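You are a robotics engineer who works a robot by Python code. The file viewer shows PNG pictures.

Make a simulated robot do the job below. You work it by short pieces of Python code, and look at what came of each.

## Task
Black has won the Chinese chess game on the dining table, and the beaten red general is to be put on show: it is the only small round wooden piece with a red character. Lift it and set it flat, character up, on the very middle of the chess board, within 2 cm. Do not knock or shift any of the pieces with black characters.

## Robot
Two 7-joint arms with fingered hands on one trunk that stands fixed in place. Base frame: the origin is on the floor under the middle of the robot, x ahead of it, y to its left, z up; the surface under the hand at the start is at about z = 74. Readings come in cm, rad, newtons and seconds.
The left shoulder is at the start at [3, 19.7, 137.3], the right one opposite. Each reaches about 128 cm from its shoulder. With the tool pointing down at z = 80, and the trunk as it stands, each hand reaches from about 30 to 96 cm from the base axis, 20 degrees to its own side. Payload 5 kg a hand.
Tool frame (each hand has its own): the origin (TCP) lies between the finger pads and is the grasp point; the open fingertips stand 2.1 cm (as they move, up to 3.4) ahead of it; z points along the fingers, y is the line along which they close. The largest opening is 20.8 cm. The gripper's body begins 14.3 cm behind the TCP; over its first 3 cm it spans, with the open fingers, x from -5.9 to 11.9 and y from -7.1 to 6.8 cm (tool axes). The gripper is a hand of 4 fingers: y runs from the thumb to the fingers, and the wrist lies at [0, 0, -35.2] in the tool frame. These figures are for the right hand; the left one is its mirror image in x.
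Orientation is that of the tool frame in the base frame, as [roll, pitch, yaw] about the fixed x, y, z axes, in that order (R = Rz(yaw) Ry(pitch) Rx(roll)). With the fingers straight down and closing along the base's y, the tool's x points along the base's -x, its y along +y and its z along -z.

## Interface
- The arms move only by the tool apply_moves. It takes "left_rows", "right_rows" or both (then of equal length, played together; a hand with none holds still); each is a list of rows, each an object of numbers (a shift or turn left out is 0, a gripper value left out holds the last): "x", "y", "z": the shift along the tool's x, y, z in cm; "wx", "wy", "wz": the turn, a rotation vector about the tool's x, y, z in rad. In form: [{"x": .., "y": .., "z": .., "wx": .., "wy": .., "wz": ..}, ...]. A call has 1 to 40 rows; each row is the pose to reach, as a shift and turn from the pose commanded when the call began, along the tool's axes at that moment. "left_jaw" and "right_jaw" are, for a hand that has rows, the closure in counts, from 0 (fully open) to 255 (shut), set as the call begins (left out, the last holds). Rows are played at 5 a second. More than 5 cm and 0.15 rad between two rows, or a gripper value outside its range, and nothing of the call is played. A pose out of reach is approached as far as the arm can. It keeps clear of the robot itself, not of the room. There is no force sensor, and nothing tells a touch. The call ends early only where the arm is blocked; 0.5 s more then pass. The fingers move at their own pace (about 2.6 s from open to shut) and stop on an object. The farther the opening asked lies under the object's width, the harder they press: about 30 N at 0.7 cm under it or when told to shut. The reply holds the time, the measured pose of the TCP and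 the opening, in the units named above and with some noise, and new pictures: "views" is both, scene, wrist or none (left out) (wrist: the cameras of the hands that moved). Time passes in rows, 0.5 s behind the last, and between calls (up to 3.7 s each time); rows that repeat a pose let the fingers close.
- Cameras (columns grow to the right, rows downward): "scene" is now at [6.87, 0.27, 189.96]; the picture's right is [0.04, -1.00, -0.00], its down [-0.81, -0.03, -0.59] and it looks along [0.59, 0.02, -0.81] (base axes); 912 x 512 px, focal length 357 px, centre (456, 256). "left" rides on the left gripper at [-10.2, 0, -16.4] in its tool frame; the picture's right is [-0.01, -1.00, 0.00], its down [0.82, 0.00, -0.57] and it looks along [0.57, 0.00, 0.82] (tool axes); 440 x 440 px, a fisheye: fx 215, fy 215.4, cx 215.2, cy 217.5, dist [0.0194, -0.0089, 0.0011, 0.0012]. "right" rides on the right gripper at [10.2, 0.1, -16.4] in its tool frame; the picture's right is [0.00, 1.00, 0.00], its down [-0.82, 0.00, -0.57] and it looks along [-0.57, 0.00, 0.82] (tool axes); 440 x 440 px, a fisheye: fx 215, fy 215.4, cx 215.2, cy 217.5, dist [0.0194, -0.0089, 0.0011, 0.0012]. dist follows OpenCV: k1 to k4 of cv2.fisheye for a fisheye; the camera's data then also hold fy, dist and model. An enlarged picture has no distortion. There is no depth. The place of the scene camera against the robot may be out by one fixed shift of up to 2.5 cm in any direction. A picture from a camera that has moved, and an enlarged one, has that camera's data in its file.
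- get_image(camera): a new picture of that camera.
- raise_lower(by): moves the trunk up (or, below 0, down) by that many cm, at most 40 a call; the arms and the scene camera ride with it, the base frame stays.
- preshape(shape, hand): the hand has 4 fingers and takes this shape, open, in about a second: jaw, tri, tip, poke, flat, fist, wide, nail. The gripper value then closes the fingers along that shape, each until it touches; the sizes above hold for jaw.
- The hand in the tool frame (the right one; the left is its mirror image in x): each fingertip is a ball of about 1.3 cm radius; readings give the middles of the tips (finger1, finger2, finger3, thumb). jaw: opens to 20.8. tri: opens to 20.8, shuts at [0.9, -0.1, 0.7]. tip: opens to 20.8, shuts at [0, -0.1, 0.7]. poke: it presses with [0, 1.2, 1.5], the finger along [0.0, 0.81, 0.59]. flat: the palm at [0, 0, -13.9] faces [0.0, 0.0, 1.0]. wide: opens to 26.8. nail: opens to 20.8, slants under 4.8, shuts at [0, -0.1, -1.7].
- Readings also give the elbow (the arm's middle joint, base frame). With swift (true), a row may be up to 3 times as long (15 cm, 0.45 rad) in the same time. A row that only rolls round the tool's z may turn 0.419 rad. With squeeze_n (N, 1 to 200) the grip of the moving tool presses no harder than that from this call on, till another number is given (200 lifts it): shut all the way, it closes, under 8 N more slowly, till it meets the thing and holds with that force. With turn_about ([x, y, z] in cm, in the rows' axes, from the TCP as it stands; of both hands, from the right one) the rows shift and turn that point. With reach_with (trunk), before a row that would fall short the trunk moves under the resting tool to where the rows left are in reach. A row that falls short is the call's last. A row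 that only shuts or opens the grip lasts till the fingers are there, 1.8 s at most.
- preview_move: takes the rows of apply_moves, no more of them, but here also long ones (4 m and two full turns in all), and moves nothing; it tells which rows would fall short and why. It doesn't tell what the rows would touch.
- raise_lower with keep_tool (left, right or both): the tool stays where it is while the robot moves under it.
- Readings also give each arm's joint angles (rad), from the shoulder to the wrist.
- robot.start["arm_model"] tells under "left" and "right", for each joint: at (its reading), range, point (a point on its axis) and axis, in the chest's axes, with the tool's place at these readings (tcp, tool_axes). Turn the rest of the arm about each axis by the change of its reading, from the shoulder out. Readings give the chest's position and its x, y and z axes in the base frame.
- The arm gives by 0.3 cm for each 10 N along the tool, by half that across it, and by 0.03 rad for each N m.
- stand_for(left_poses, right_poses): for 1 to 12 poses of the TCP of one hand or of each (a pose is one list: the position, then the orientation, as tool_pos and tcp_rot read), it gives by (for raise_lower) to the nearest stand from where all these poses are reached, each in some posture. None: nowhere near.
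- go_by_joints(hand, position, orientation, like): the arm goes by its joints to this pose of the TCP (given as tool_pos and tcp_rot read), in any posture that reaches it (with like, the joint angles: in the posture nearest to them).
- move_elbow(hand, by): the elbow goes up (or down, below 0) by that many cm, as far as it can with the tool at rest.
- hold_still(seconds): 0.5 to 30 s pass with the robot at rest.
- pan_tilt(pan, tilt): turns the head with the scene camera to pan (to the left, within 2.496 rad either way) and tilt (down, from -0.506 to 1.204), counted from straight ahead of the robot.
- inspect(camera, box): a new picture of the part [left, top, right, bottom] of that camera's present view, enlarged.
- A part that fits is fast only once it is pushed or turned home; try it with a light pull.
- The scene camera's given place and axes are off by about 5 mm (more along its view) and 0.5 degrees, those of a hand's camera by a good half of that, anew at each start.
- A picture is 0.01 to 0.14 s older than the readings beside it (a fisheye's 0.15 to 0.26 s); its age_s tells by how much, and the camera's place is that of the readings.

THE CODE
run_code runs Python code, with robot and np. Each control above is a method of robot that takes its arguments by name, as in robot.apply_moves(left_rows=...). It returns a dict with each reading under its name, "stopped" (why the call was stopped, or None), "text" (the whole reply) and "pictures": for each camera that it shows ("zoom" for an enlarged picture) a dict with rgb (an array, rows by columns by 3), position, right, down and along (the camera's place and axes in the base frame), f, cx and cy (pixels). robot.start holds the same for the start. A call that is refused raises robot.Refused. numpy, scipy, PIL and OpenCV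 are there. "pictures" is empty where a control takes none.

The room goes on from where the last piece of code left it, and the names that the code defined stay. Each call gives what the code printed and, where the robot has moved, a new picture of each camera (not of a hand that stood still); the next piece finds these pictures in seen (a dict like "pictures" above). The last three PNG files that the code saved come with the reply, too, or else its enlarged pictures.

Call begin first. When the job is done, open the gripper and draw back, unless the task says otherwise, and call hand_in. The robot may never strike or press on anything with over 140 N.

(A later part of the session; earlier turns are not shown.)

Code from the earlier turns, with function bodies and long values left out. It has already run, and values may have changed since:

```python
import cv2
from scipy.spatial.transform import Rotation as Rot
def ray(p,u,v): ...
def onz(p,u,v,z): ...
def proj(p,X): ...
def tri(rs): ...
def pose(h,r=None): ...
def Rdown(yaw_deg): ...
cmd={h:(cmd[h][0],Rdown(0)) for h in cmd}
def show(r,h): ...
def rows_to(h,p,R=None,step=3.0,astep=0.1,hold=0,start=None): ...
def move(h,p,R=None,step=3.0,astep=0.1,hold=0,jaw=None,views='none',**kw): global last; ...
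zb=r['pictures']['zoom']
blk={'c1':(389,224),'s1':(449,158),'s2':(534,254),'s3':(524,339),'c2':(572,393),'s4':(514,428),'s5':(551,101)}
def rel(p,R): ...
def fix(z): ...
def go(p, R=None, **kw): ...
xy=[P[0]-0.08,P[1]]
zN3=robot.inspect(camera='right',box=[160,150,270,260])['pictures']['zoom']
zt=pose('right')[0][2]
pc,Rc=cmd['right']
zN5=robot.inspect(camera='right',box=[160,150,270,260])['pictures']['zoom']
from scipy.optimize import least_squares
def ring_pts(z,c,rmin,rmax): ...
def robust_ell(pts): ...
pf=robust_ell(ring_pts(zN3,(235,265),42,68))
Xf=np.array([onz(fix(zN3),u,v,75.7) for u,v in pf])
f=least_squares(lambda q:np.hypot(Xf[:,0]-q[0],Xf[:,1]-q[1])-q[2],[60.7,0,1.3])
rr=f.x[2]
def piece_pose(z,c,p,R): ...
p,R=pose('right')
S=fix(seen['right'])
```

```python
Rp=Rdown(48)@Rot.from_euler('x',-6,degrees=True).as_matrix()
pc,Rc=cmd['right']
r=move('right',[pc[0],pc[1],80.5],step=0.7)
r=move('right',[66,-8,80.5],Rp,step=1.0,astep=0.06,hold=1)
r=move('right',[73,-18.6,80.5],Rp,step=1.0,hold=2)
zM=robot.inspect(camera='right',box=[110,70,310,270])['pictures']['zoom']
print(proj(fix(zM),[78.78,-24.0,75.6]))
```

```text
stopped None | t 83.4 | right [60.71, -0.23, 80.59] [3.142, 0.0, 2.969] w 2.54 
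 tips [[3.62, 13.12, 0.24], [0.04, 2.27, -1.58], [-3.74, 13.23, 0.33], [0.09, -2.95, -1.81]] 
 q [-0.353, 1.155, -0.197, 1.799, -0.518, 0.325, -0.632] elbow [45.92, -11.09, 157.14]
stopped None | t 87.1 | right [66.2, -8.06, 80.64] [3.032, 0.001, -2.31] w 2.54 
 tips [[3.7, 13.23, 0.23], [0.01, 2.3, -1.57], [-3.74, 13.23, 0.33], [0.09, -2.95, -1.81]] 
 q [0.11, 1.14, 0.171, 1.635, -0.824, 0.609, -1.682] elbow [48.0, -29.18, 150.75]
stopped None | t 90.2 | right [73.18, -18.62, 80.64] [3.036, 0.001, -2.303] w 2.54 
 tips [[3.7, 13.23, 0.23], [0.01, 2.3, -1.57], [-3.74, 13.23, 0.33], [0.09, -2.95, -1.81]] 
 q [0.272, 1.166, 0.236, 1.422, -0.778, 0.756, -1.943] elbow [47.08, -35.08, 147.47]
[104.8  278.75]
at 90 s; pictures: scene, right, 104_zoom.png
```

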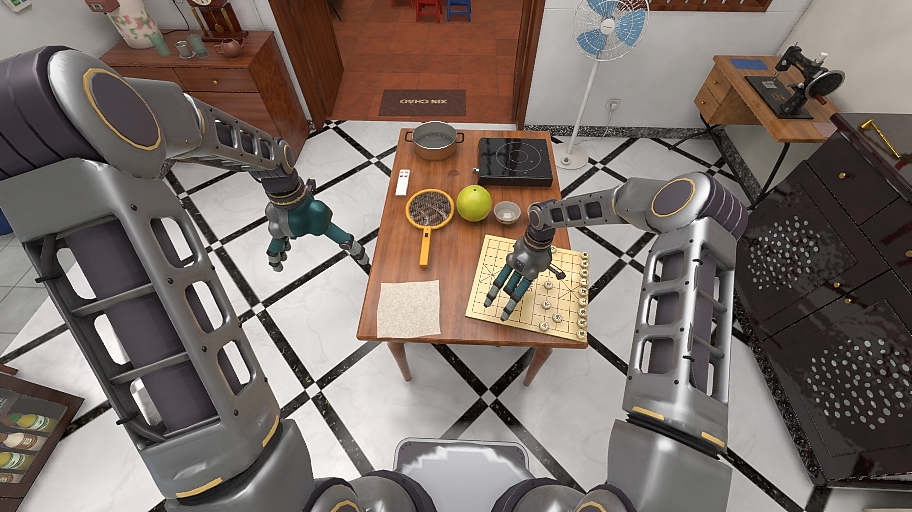

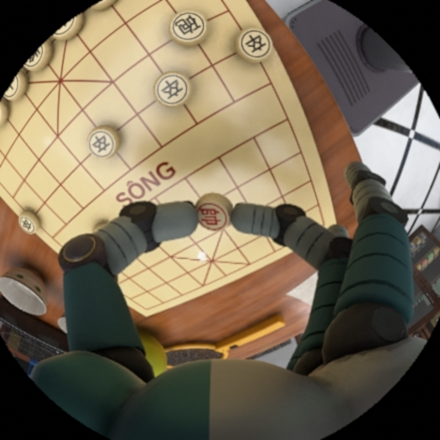

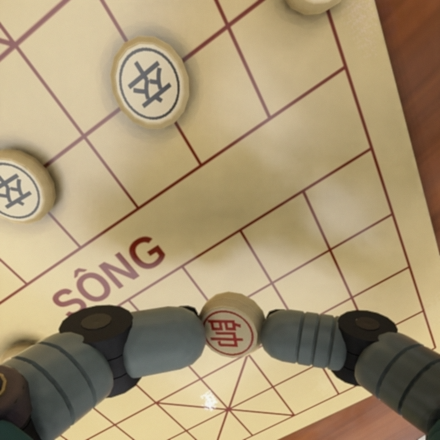

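```python
Cx=[78.72,-23.98]
r=go(Cx+[80.5],step=1.0,hold=2)
zM1=robot.inspect(camera='right',box=[110,90,310,290])['pictures']['zoom']
r=go(Cx+[78.2],step=0.5,hold=3)
zM2=robot.inspect(camera='right',box=[110,100,310,300])['pictures']['zoom']
print(proj(fix(zM1),Cx+[75.6]),proj(fix(zM2),Cx+[75.6]))
r=robot.inspect(camera='left',box=[360,110,440,220])
```

```text
stopped None | t 92.3 | right [78.73, -23.9, 80.39] [3.033, -0.001, -2.303] w 2.54 
 tips [[3.7, 13.23, 0.23], [0.01, 2.3, -1.57], [-3.74, 13.23, 0.33], [0.09, -2.95, -1.81]] 
 q [0.326, 1.243, 0.278, 1.189, -0.74, 0.885, -2.101] elbow [47.69, -36.95, 143.85]
stopped None | t 94.0 | right [78.71, -24.15, 78.15] [3.037, 0.001, -2.302] w 2.54 
 tips [[3.7, 13.23, 0.23], [0.01, 2.3, -1.57], [-3.74, 13.23, 0.33], [0.09, -2.95, -1.81]] 
 q [0.33, 1.279, 0.269, 1.159, -0.747, 0.869, -2.108] elbow [47.79, -36.26, 141.72]
[228.67 225.45] [235.49 220.63]
at 94 s; pictures: scene, right, 107_zoom.png, 109_zoom.png, 110_zoom.png
```

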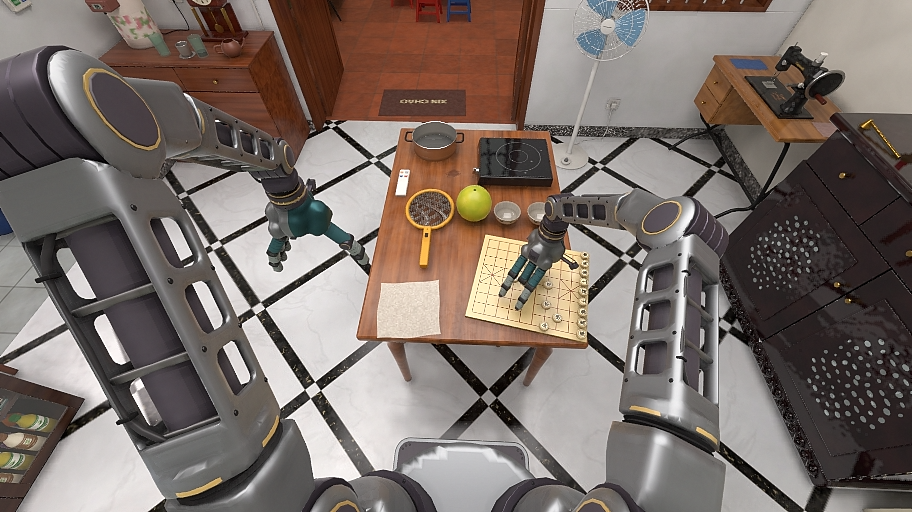

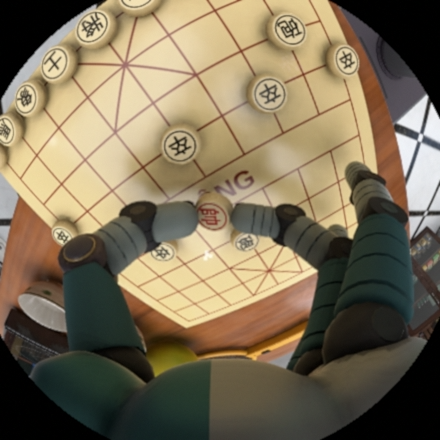

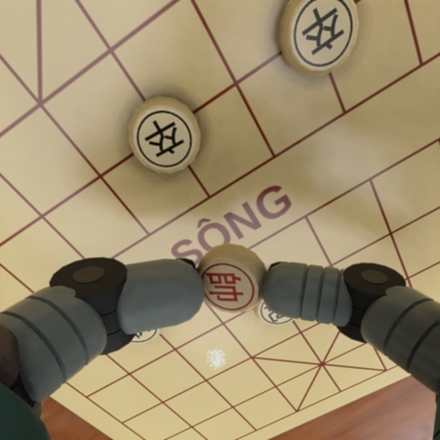

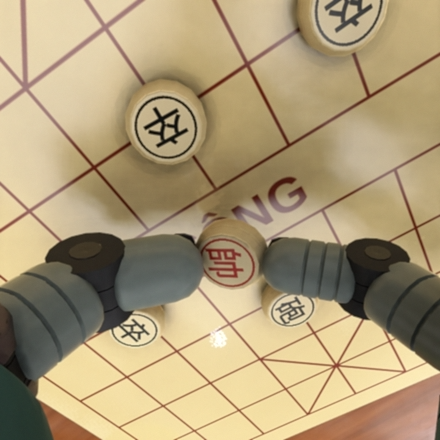

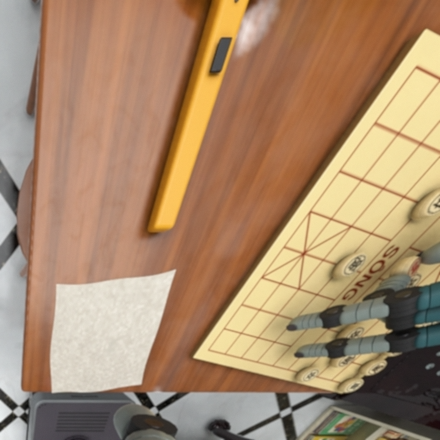

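```python
p,R=pose('right')
for k,uv in dict(c1=(293,311),s1=(135,327),s2=(166,127)).items():
    X=onz(fix(zM2),*uv,77.15);print(k,X,Rdown(48).T@(X-p))
print('board z',tri([ray(fix(zM1),321,363),ray(fix(zM),228,409)]),tri([ray(fix(zM1),273,156),ray(fix(zM),137,207)]))
r=go(Cx+[76.7],step=0.35,hold=3)
zD=robot.inspect(camera='right',box=[160,150,270,260])['pictures']['zoom']
print(piece_pose(zD,(211,268),*pose('right')))
```

```text
c1 [ 79.94 -17.68  77.15] [-5.63  3.41  1.  ]
s1 [ 87.15 -23.71  77.15] [-5.98 -5.98  1.  ]
s2 [ 77.35 -30.2   77.15] [ 5.41 -3.04  1.  ]
board z (array([81.84, -9.15, 75.08]), [0.03, 0.03]) (array([ 74.09, -25.34,  75.36]), [0.12, 0.12])
stopped None | t 95.7 | right [78.71, -23.72, 76.92] [3.037, 0.001, -2.302] w 2.54 
 tips [[3.7, 13.23, 0.23], [0.01, 2.3, -1.57], [-3.74, 13.23, 0.33], [0.09, -2.95, -1.81]] 
 q [0.33, 1.3, 0.265, 1.145, -0.749, 0.862, -2.108] elbow [47.86, -36.27, 140.55]
(67, [(array([-0.17, -0.7 , -1.48,  0.02, -0.29]), np.float64(0.002)), (array([-0.17, -0.7 , -1.48,  0.02, -0.29]), np.float64(0.002)), (array([-0.17, -0.7 , -1.48,  0.02, -0.29]), np.float64(0.002))])
at 96 s; pictures: scene, right, 113_zoom.png
```

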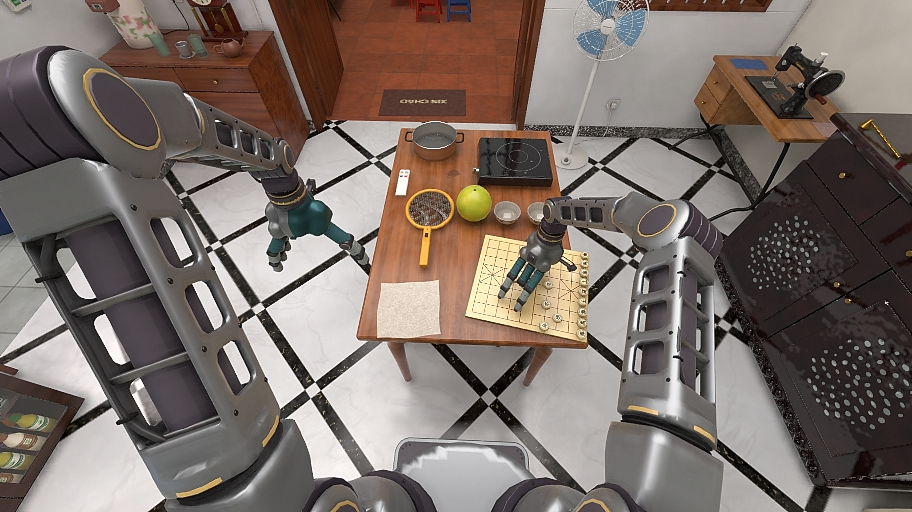

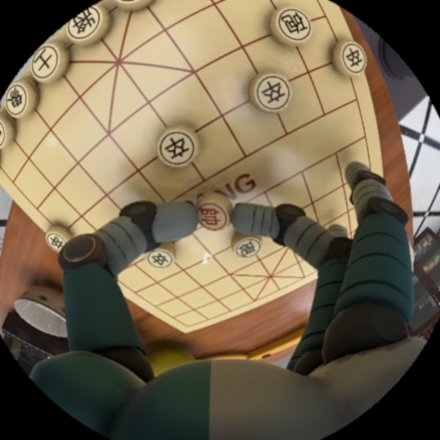

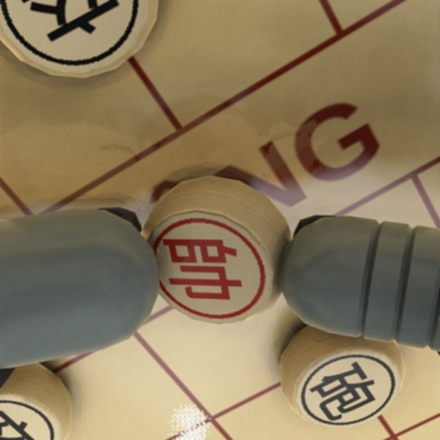

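```python
def ringc(z):
    e=cv2.fitEllipse(robust_ell(ring_pts(z,(211,268),40,66)).astype(np.float32));return np.array([*e[0],*e[1],e[2]])
e0=ringc(zD);print(e0)
xy=list(cmd['right'][0][:2]+[0.05,-0.1])
for z in (76.3,76.05,75.8,75.6):
    r=move('right',xy+[z],hold=2)
    zD2=robot.inspect(camera='right',box=[160,150,270,260])['pictures']['zoom']
    e=ringc(zD2);print(e)
    t=np.array(r['right_fingertips'])
    if np.linalg.norm(e[:2]-e0[:2])>1.5 or min(t[0,2],t[2,2])<0.05 or pose('right')[0][2]-z>0.5: print('contact');break
```

```text
[207.54 268.08  90.64 113.98 118.23]
stopped None | t 96.4 | right [78.77, -23.97, 76.68] [3.037, 0.001, -2.302] w 2.54 
 tips [[3.7, 13.23, 0.23], [0.01, 2.3, -1.57], [-3.74, 13.23, 0.33], [0.09, -2.95, -1.81]] 
 q [0.332, 1.307, 0.265, 1.136, -0.749, 0.862, -2.114] elbow [48.07, -36.0, 140.56]
[207.57 268.03  90.71 114.08 118.17]
stopped None | t 97.1 | right [78.76, -24.07, 76.21] [3.037, 0.001, -2.302] w 2.54 
 tips [[3.7, 13.23, 0.23], [0.01, 2.3, -1.57], [-3.74, 13.23, 0.33], [0.09, -2.95, -1.81]] 
 q [0.332, 1.311, 0.264, 1.133, -0.75, 0.86, -2.115] elbow [48.0, -35.85, 139.99]
[207.56 268.04  90.68 114.01 118.31]
stopped None | t 97.8 | right [78.82, -23.98, 76.05] [3.037, 0.001, -2.302] w 2.55 
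 tips [[3.7, 13.23, 0.23], [-0.04, 2.41, -1.53], [-3.74, 13.23, 0.33], [0.09, -2.95, -1.81]] 
 q [0.332, 1.316, 0.262, 1.129, -0.75, 0.859, -2.115] elbow [48.12, -35.91, 140.03]
[208.55 269.37  90.38 114.27 116.92]
contact
at 98 s; pictures: scene, right, 116_zoom.png, 118_zoom.png, 120_zoom.png
```

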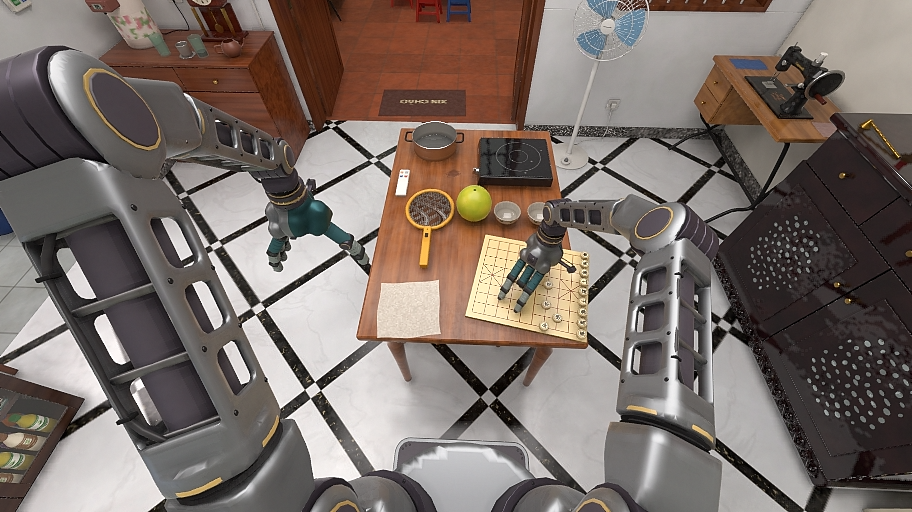

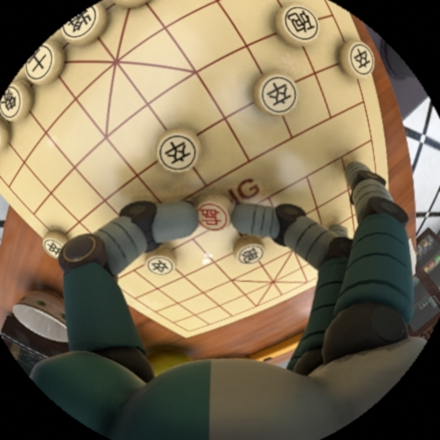

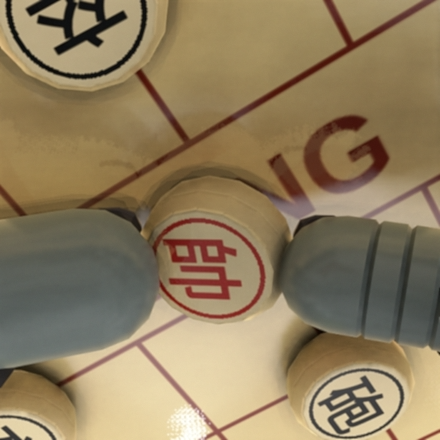

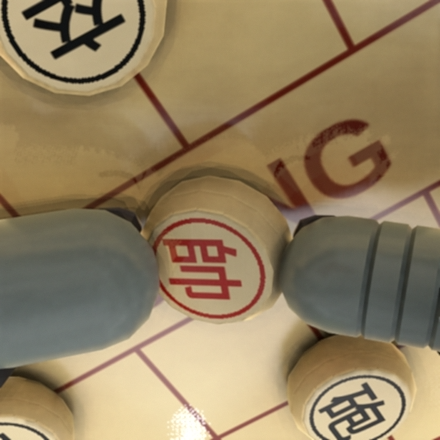

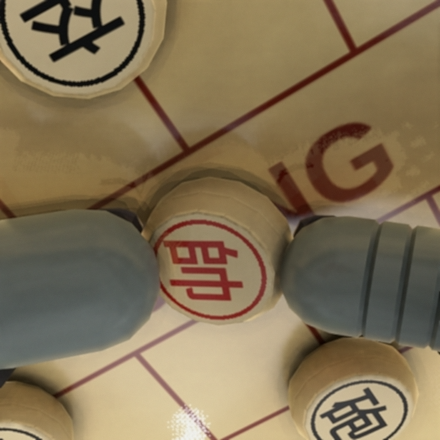

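```python
r=move('right',cmd['right'][0],jaw=216,hold=4)
zE=robot.inspect(camera='right',box=[160,150,270,260])['pictures']['zoom']
r=move('right',cmd['right'][0],jaw=208,hold=4)
r=move('right',cmd['right'][0],jaw=199,hold=4)
zE2=robot.inspect(camera='right',box=[160,150,270,260])['pictures']['zoom']
```

```text
stopped None | t 99.7 | right [78.71, -23.98, 75.77] [3.037, 0.001, -2.302] w 3.16 
 tips [[3.74, 16.3, -1.95], [0.01, 2.83, -1.61], [-3.73, 16.28, -1.9], [-0.05, -3.2, -1.78]] 
 q [0.333, 1.318, 0.264, 1.127, -0.75, 0.859, -2.115] elbow [48.05, -36.01, 139.93]
stopped None | t 101.1 | right [78.71, -23.98, 75.77] [3.037, 0.001, -2.302] w 3.65 
 tips [[3.74, 16.32, -2.07], [0.09, 3.23, -1.62], [-3.67, 16.38, -1.93], [-0.05, -3.43, -1.83]] 
 q [0.332, 1.318, 0.262, 1.127, -0.75, 0.859, -2.115] elbow [48.05, -36.01, 139.93]
stopped None | t 102.7 | right [78.71, -23.98, 75.77] [3.037, 0.001, -2.302] w 4.73 
 tips [[3.74, 16.32, -2.07], [-0.03, 3.67, -1.6], [-3.67, 16.38, -1.93], [-0.04, -3.8, -1.88]] 
 q [0.333, 1.318, 0.262, 1.127, -0.75, 0.859, -2.115] elbow [48.05, -36.01, 139.93]
at 103 s; pictures: scene, right, 123_zoom.png, 126_zoom.png
```

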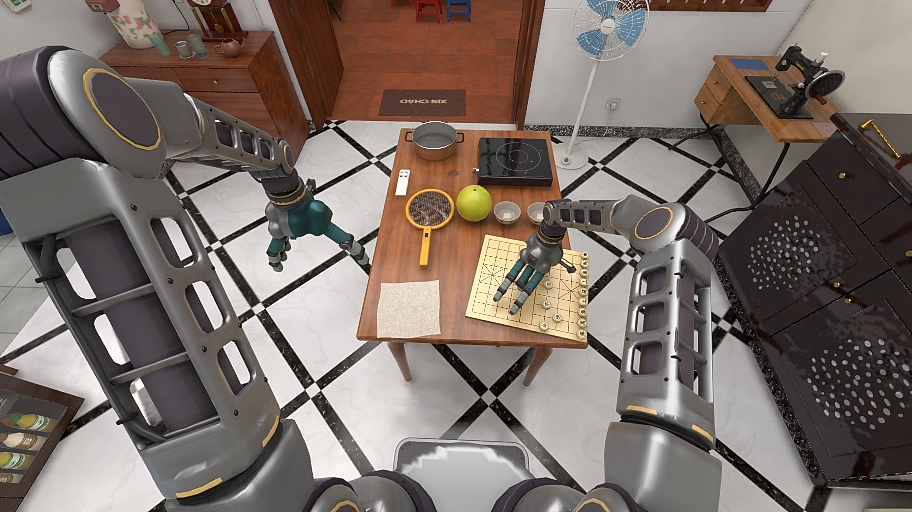

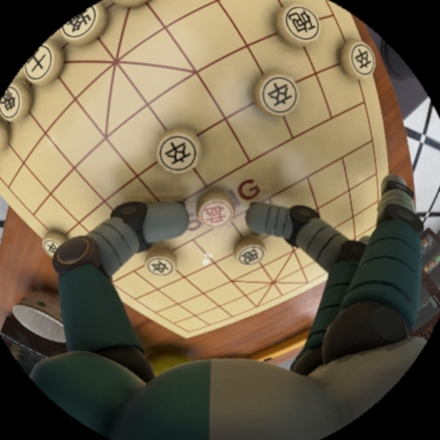

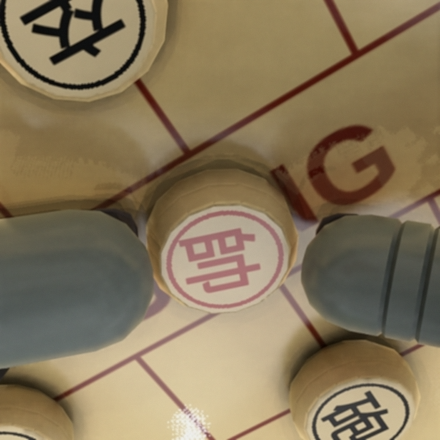

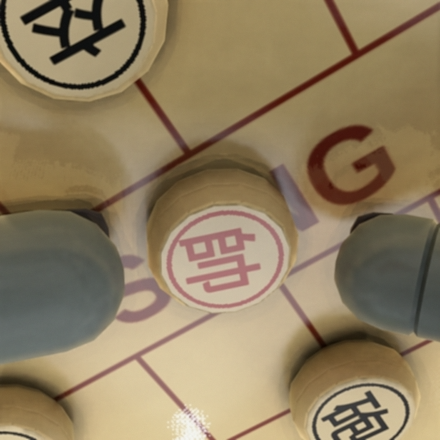

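```python
pc,Rc=cmd['right']
r=move('right',pc+[0,0,4],step=0.5)
r=move('right',pc+[0,0,12],Rdown(48),step=2,hold=2)
zF=robot.inspect(camera='right',box=[130,80,310,260])['pictures']['zoom']
r=move('right',[72,-32,102],Rdown(30),step=3)
r=move('right',[56,-48,108],Rdown(0),step=3,jaw=0,squeeze_n=200,hold=3)
r=robot.preshape(shape='jaw',hand='right'); last=r; show(r,'right')
zG=robot.inspect(camera='scene',box=[440,225,620,345])['pictures']['zoom']
zH=robot.inspect(camera='scene',box=[350,110,610,350])['pictures']['zoom']
```

```text
stopped None | t 104.8 | right [78.73, -24.09, 79.81] [3.037, 0.003, -2.302] w 4.73 
 tips [[3.74, 16.32, -2.07], [-0.03, 3.67, -1.6], [-3.67, 16.38, -1.93], [-0.04, -3.8, -1.88]] 
 q [0.326, 1.251, 0.271, 1.182, -0.74, 0.878, -2.107] elbow [47.59, -36.42, 142.96]
stopped None | t 106.4 | right [78.92, -24.32, 87.76] [3.14, -0.002, -2.305] w 4.73 
 tips [[3.74, 16.32, -2.07], [-0.03, 3.67, -1.6], [-3.67, 16.38, -1.93], [-0.04, -3.8, -1.88]] 
 q [0.258, 1.08, 0.225, 1.367, -0.787, 0.817, -1.979] elbow [46.05, -35.81, 151.33]
stopped None | t 108.0 | right [72.03, -32.18, 102.09] [-3.14, 0.008, -2.618] w 4.73 
 tips [[3.74, 16.4, -1.87], [-0.03, 3.67, -1.6], [-3.67, 16.38, -1.93], [-0.04, -3.8, -1.88]] 
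 q [0.318, 0.735, 0.211, 1.632, -0.674, 0.836, -1.789] elbow [36.62, -40.4, 164.67]
stopped None | t 110.4 | right [55.85, -48.07, 107.86] [3.139, -0.001, 3.142] w 20.8 
 tips [[3.74, 16.4, -1.87], [0.09, 11.71, 0.93], [-3.67, 16.38, -1.93], [-0.04, -11.85, 0.63]] 
 q [0.522, 0.4, 0.103, 1.92, -0.536, 0.745, -1.618] elbow [22.49, -44.47, 173.34]
stopped None | t 111.3 | right [55.9, -48.1, 107.87] [3.139, -0.001, -3.14] w 20.8 
 tips [[3.66, 11.93, 0.8], [0.09, 11.71, 0.93], [-3.79, 12.03, 0.79], [-0.04, -11.85, 0.63]] 
 q [0.52, 0.4, 0.103, 1.918, -0.538, 0.745, -1.618] elbow [22.49, -44.47, 173.34]
at 111 s; pictures: scene, right, 130_zoom.png, 134_zoom.png, 135_zoom.png
```

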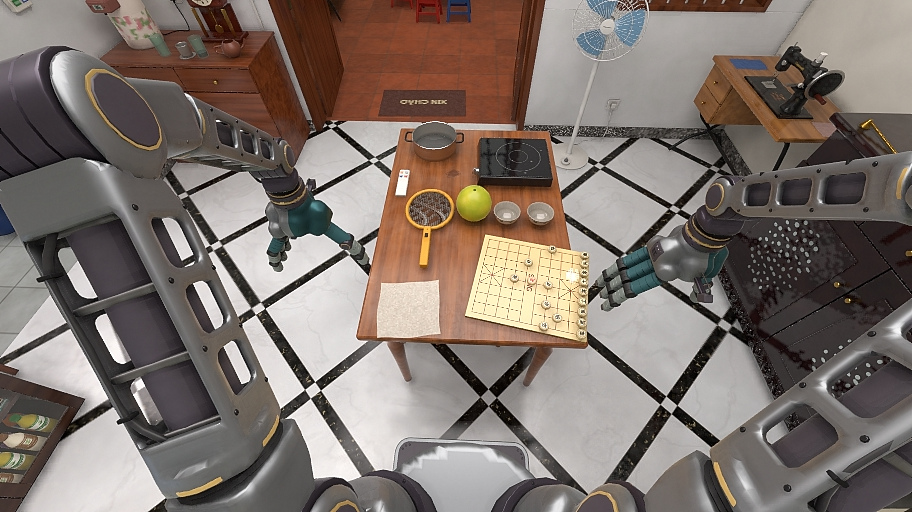

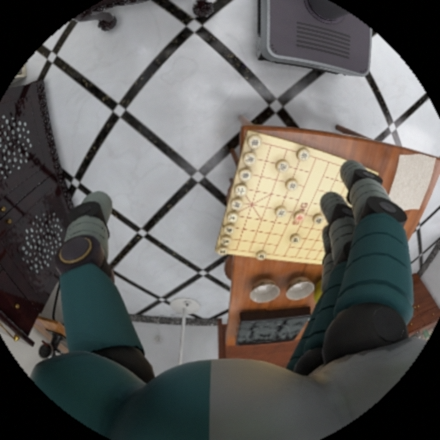

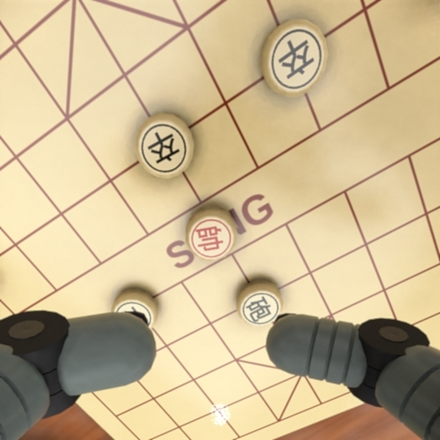

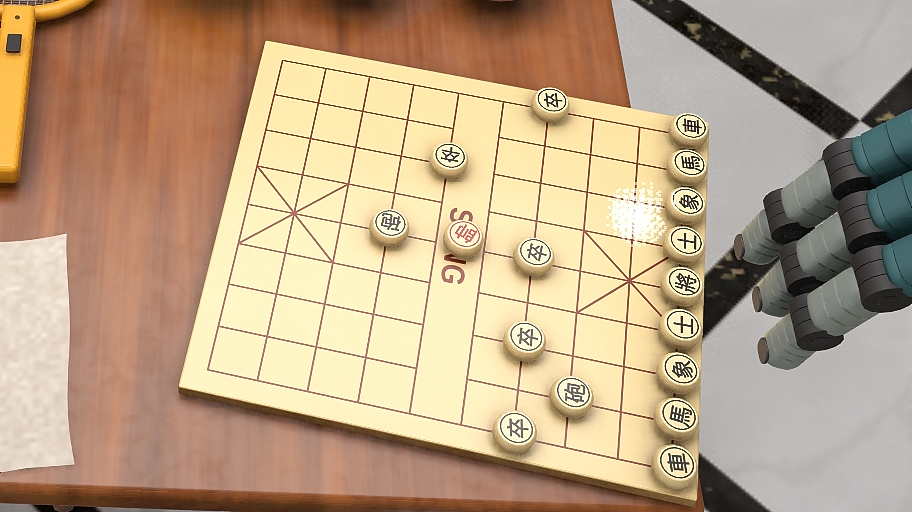

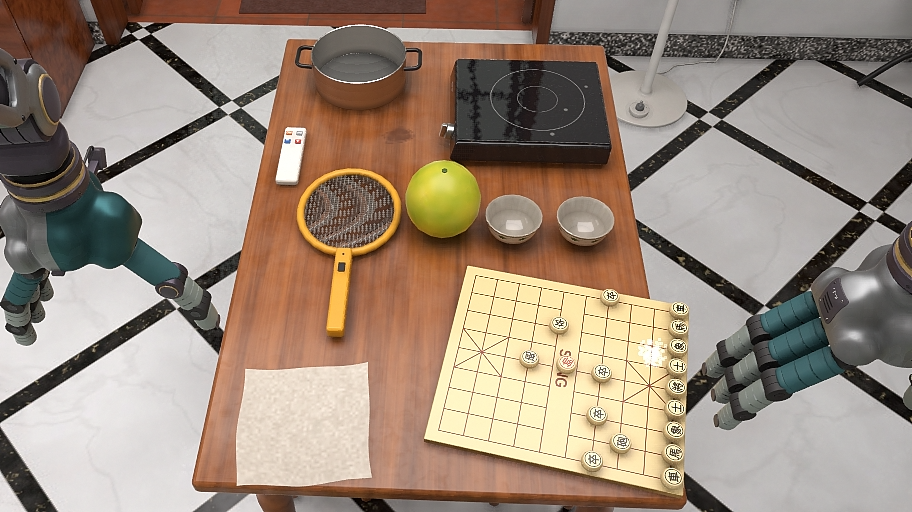

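```python
C2=np.mean([onz(zG,294,213,75.5),onz(zG,630,280,75.5)],0)
X=onz(zG,464,236,77.1);print('centre',C2,'piece',X,'off',np.linalg.norm((X-C2)[:2]))
for a,b in [((43,229),(66,234)),((38,457),(74,464))]:
    d=onz(zG,*b,74)-onz(zb,*a,74);print('cloth',d,np.linalg.norm(d))
g0=cv2.cvtColor(zb['rgb'],cv2.COLOR_RGB2GRAY);g1=cv2.cvtColor(zG['rgb'],cv2.COLOR_RGB2GRAY)
allb=list(blk.values())+[(689,126),(688,162),(686,202),(684,241),(682,282),(680,325),(679,369),(677,415),(675,462)]
for u,v in allb:
    m=cv2.matchTemplate(g1[v-24:v+24,u-24:u+24],g0[v-16:v+16,u-16:u+16],cv2.TM_CCOEFF_NORMED)
    _,s_,_,l=cv2.minMaxLoc(m);print((l[0]-8,l[1]-8),round(s_,2),end='; ')
```

```text
centre [ 78.26 -24.93  75.5 ] piece [ 78.3  -25.06  77.1 ] off 0.13358623455754204
cloth [-0.43 -2.04  0.  ] 2.0852429553538685
cloth [-0.49 -2.91  0.  ] 2.9483233487875387
(0, 0) 0.72; (0, 0) 0.73; (0, 0) 0.8; (0, 0) 0.84; (0, 0) 0.88; (0, 0) 0.82; (0, 0) 0.73; (0, 0) 0.75; (0, 0) 0.76; (0, 0) 0.79; (0, 0) 0.84; (0, 0) 0.81; (0, 0) 0.85; (0, 0) 0.87; (0, 0) 0.87; (0, 0) 0.91;
at 111 s; pictures: none, as the robot has not moved
```

Request:
hand_in()

```text
Handed in.
```

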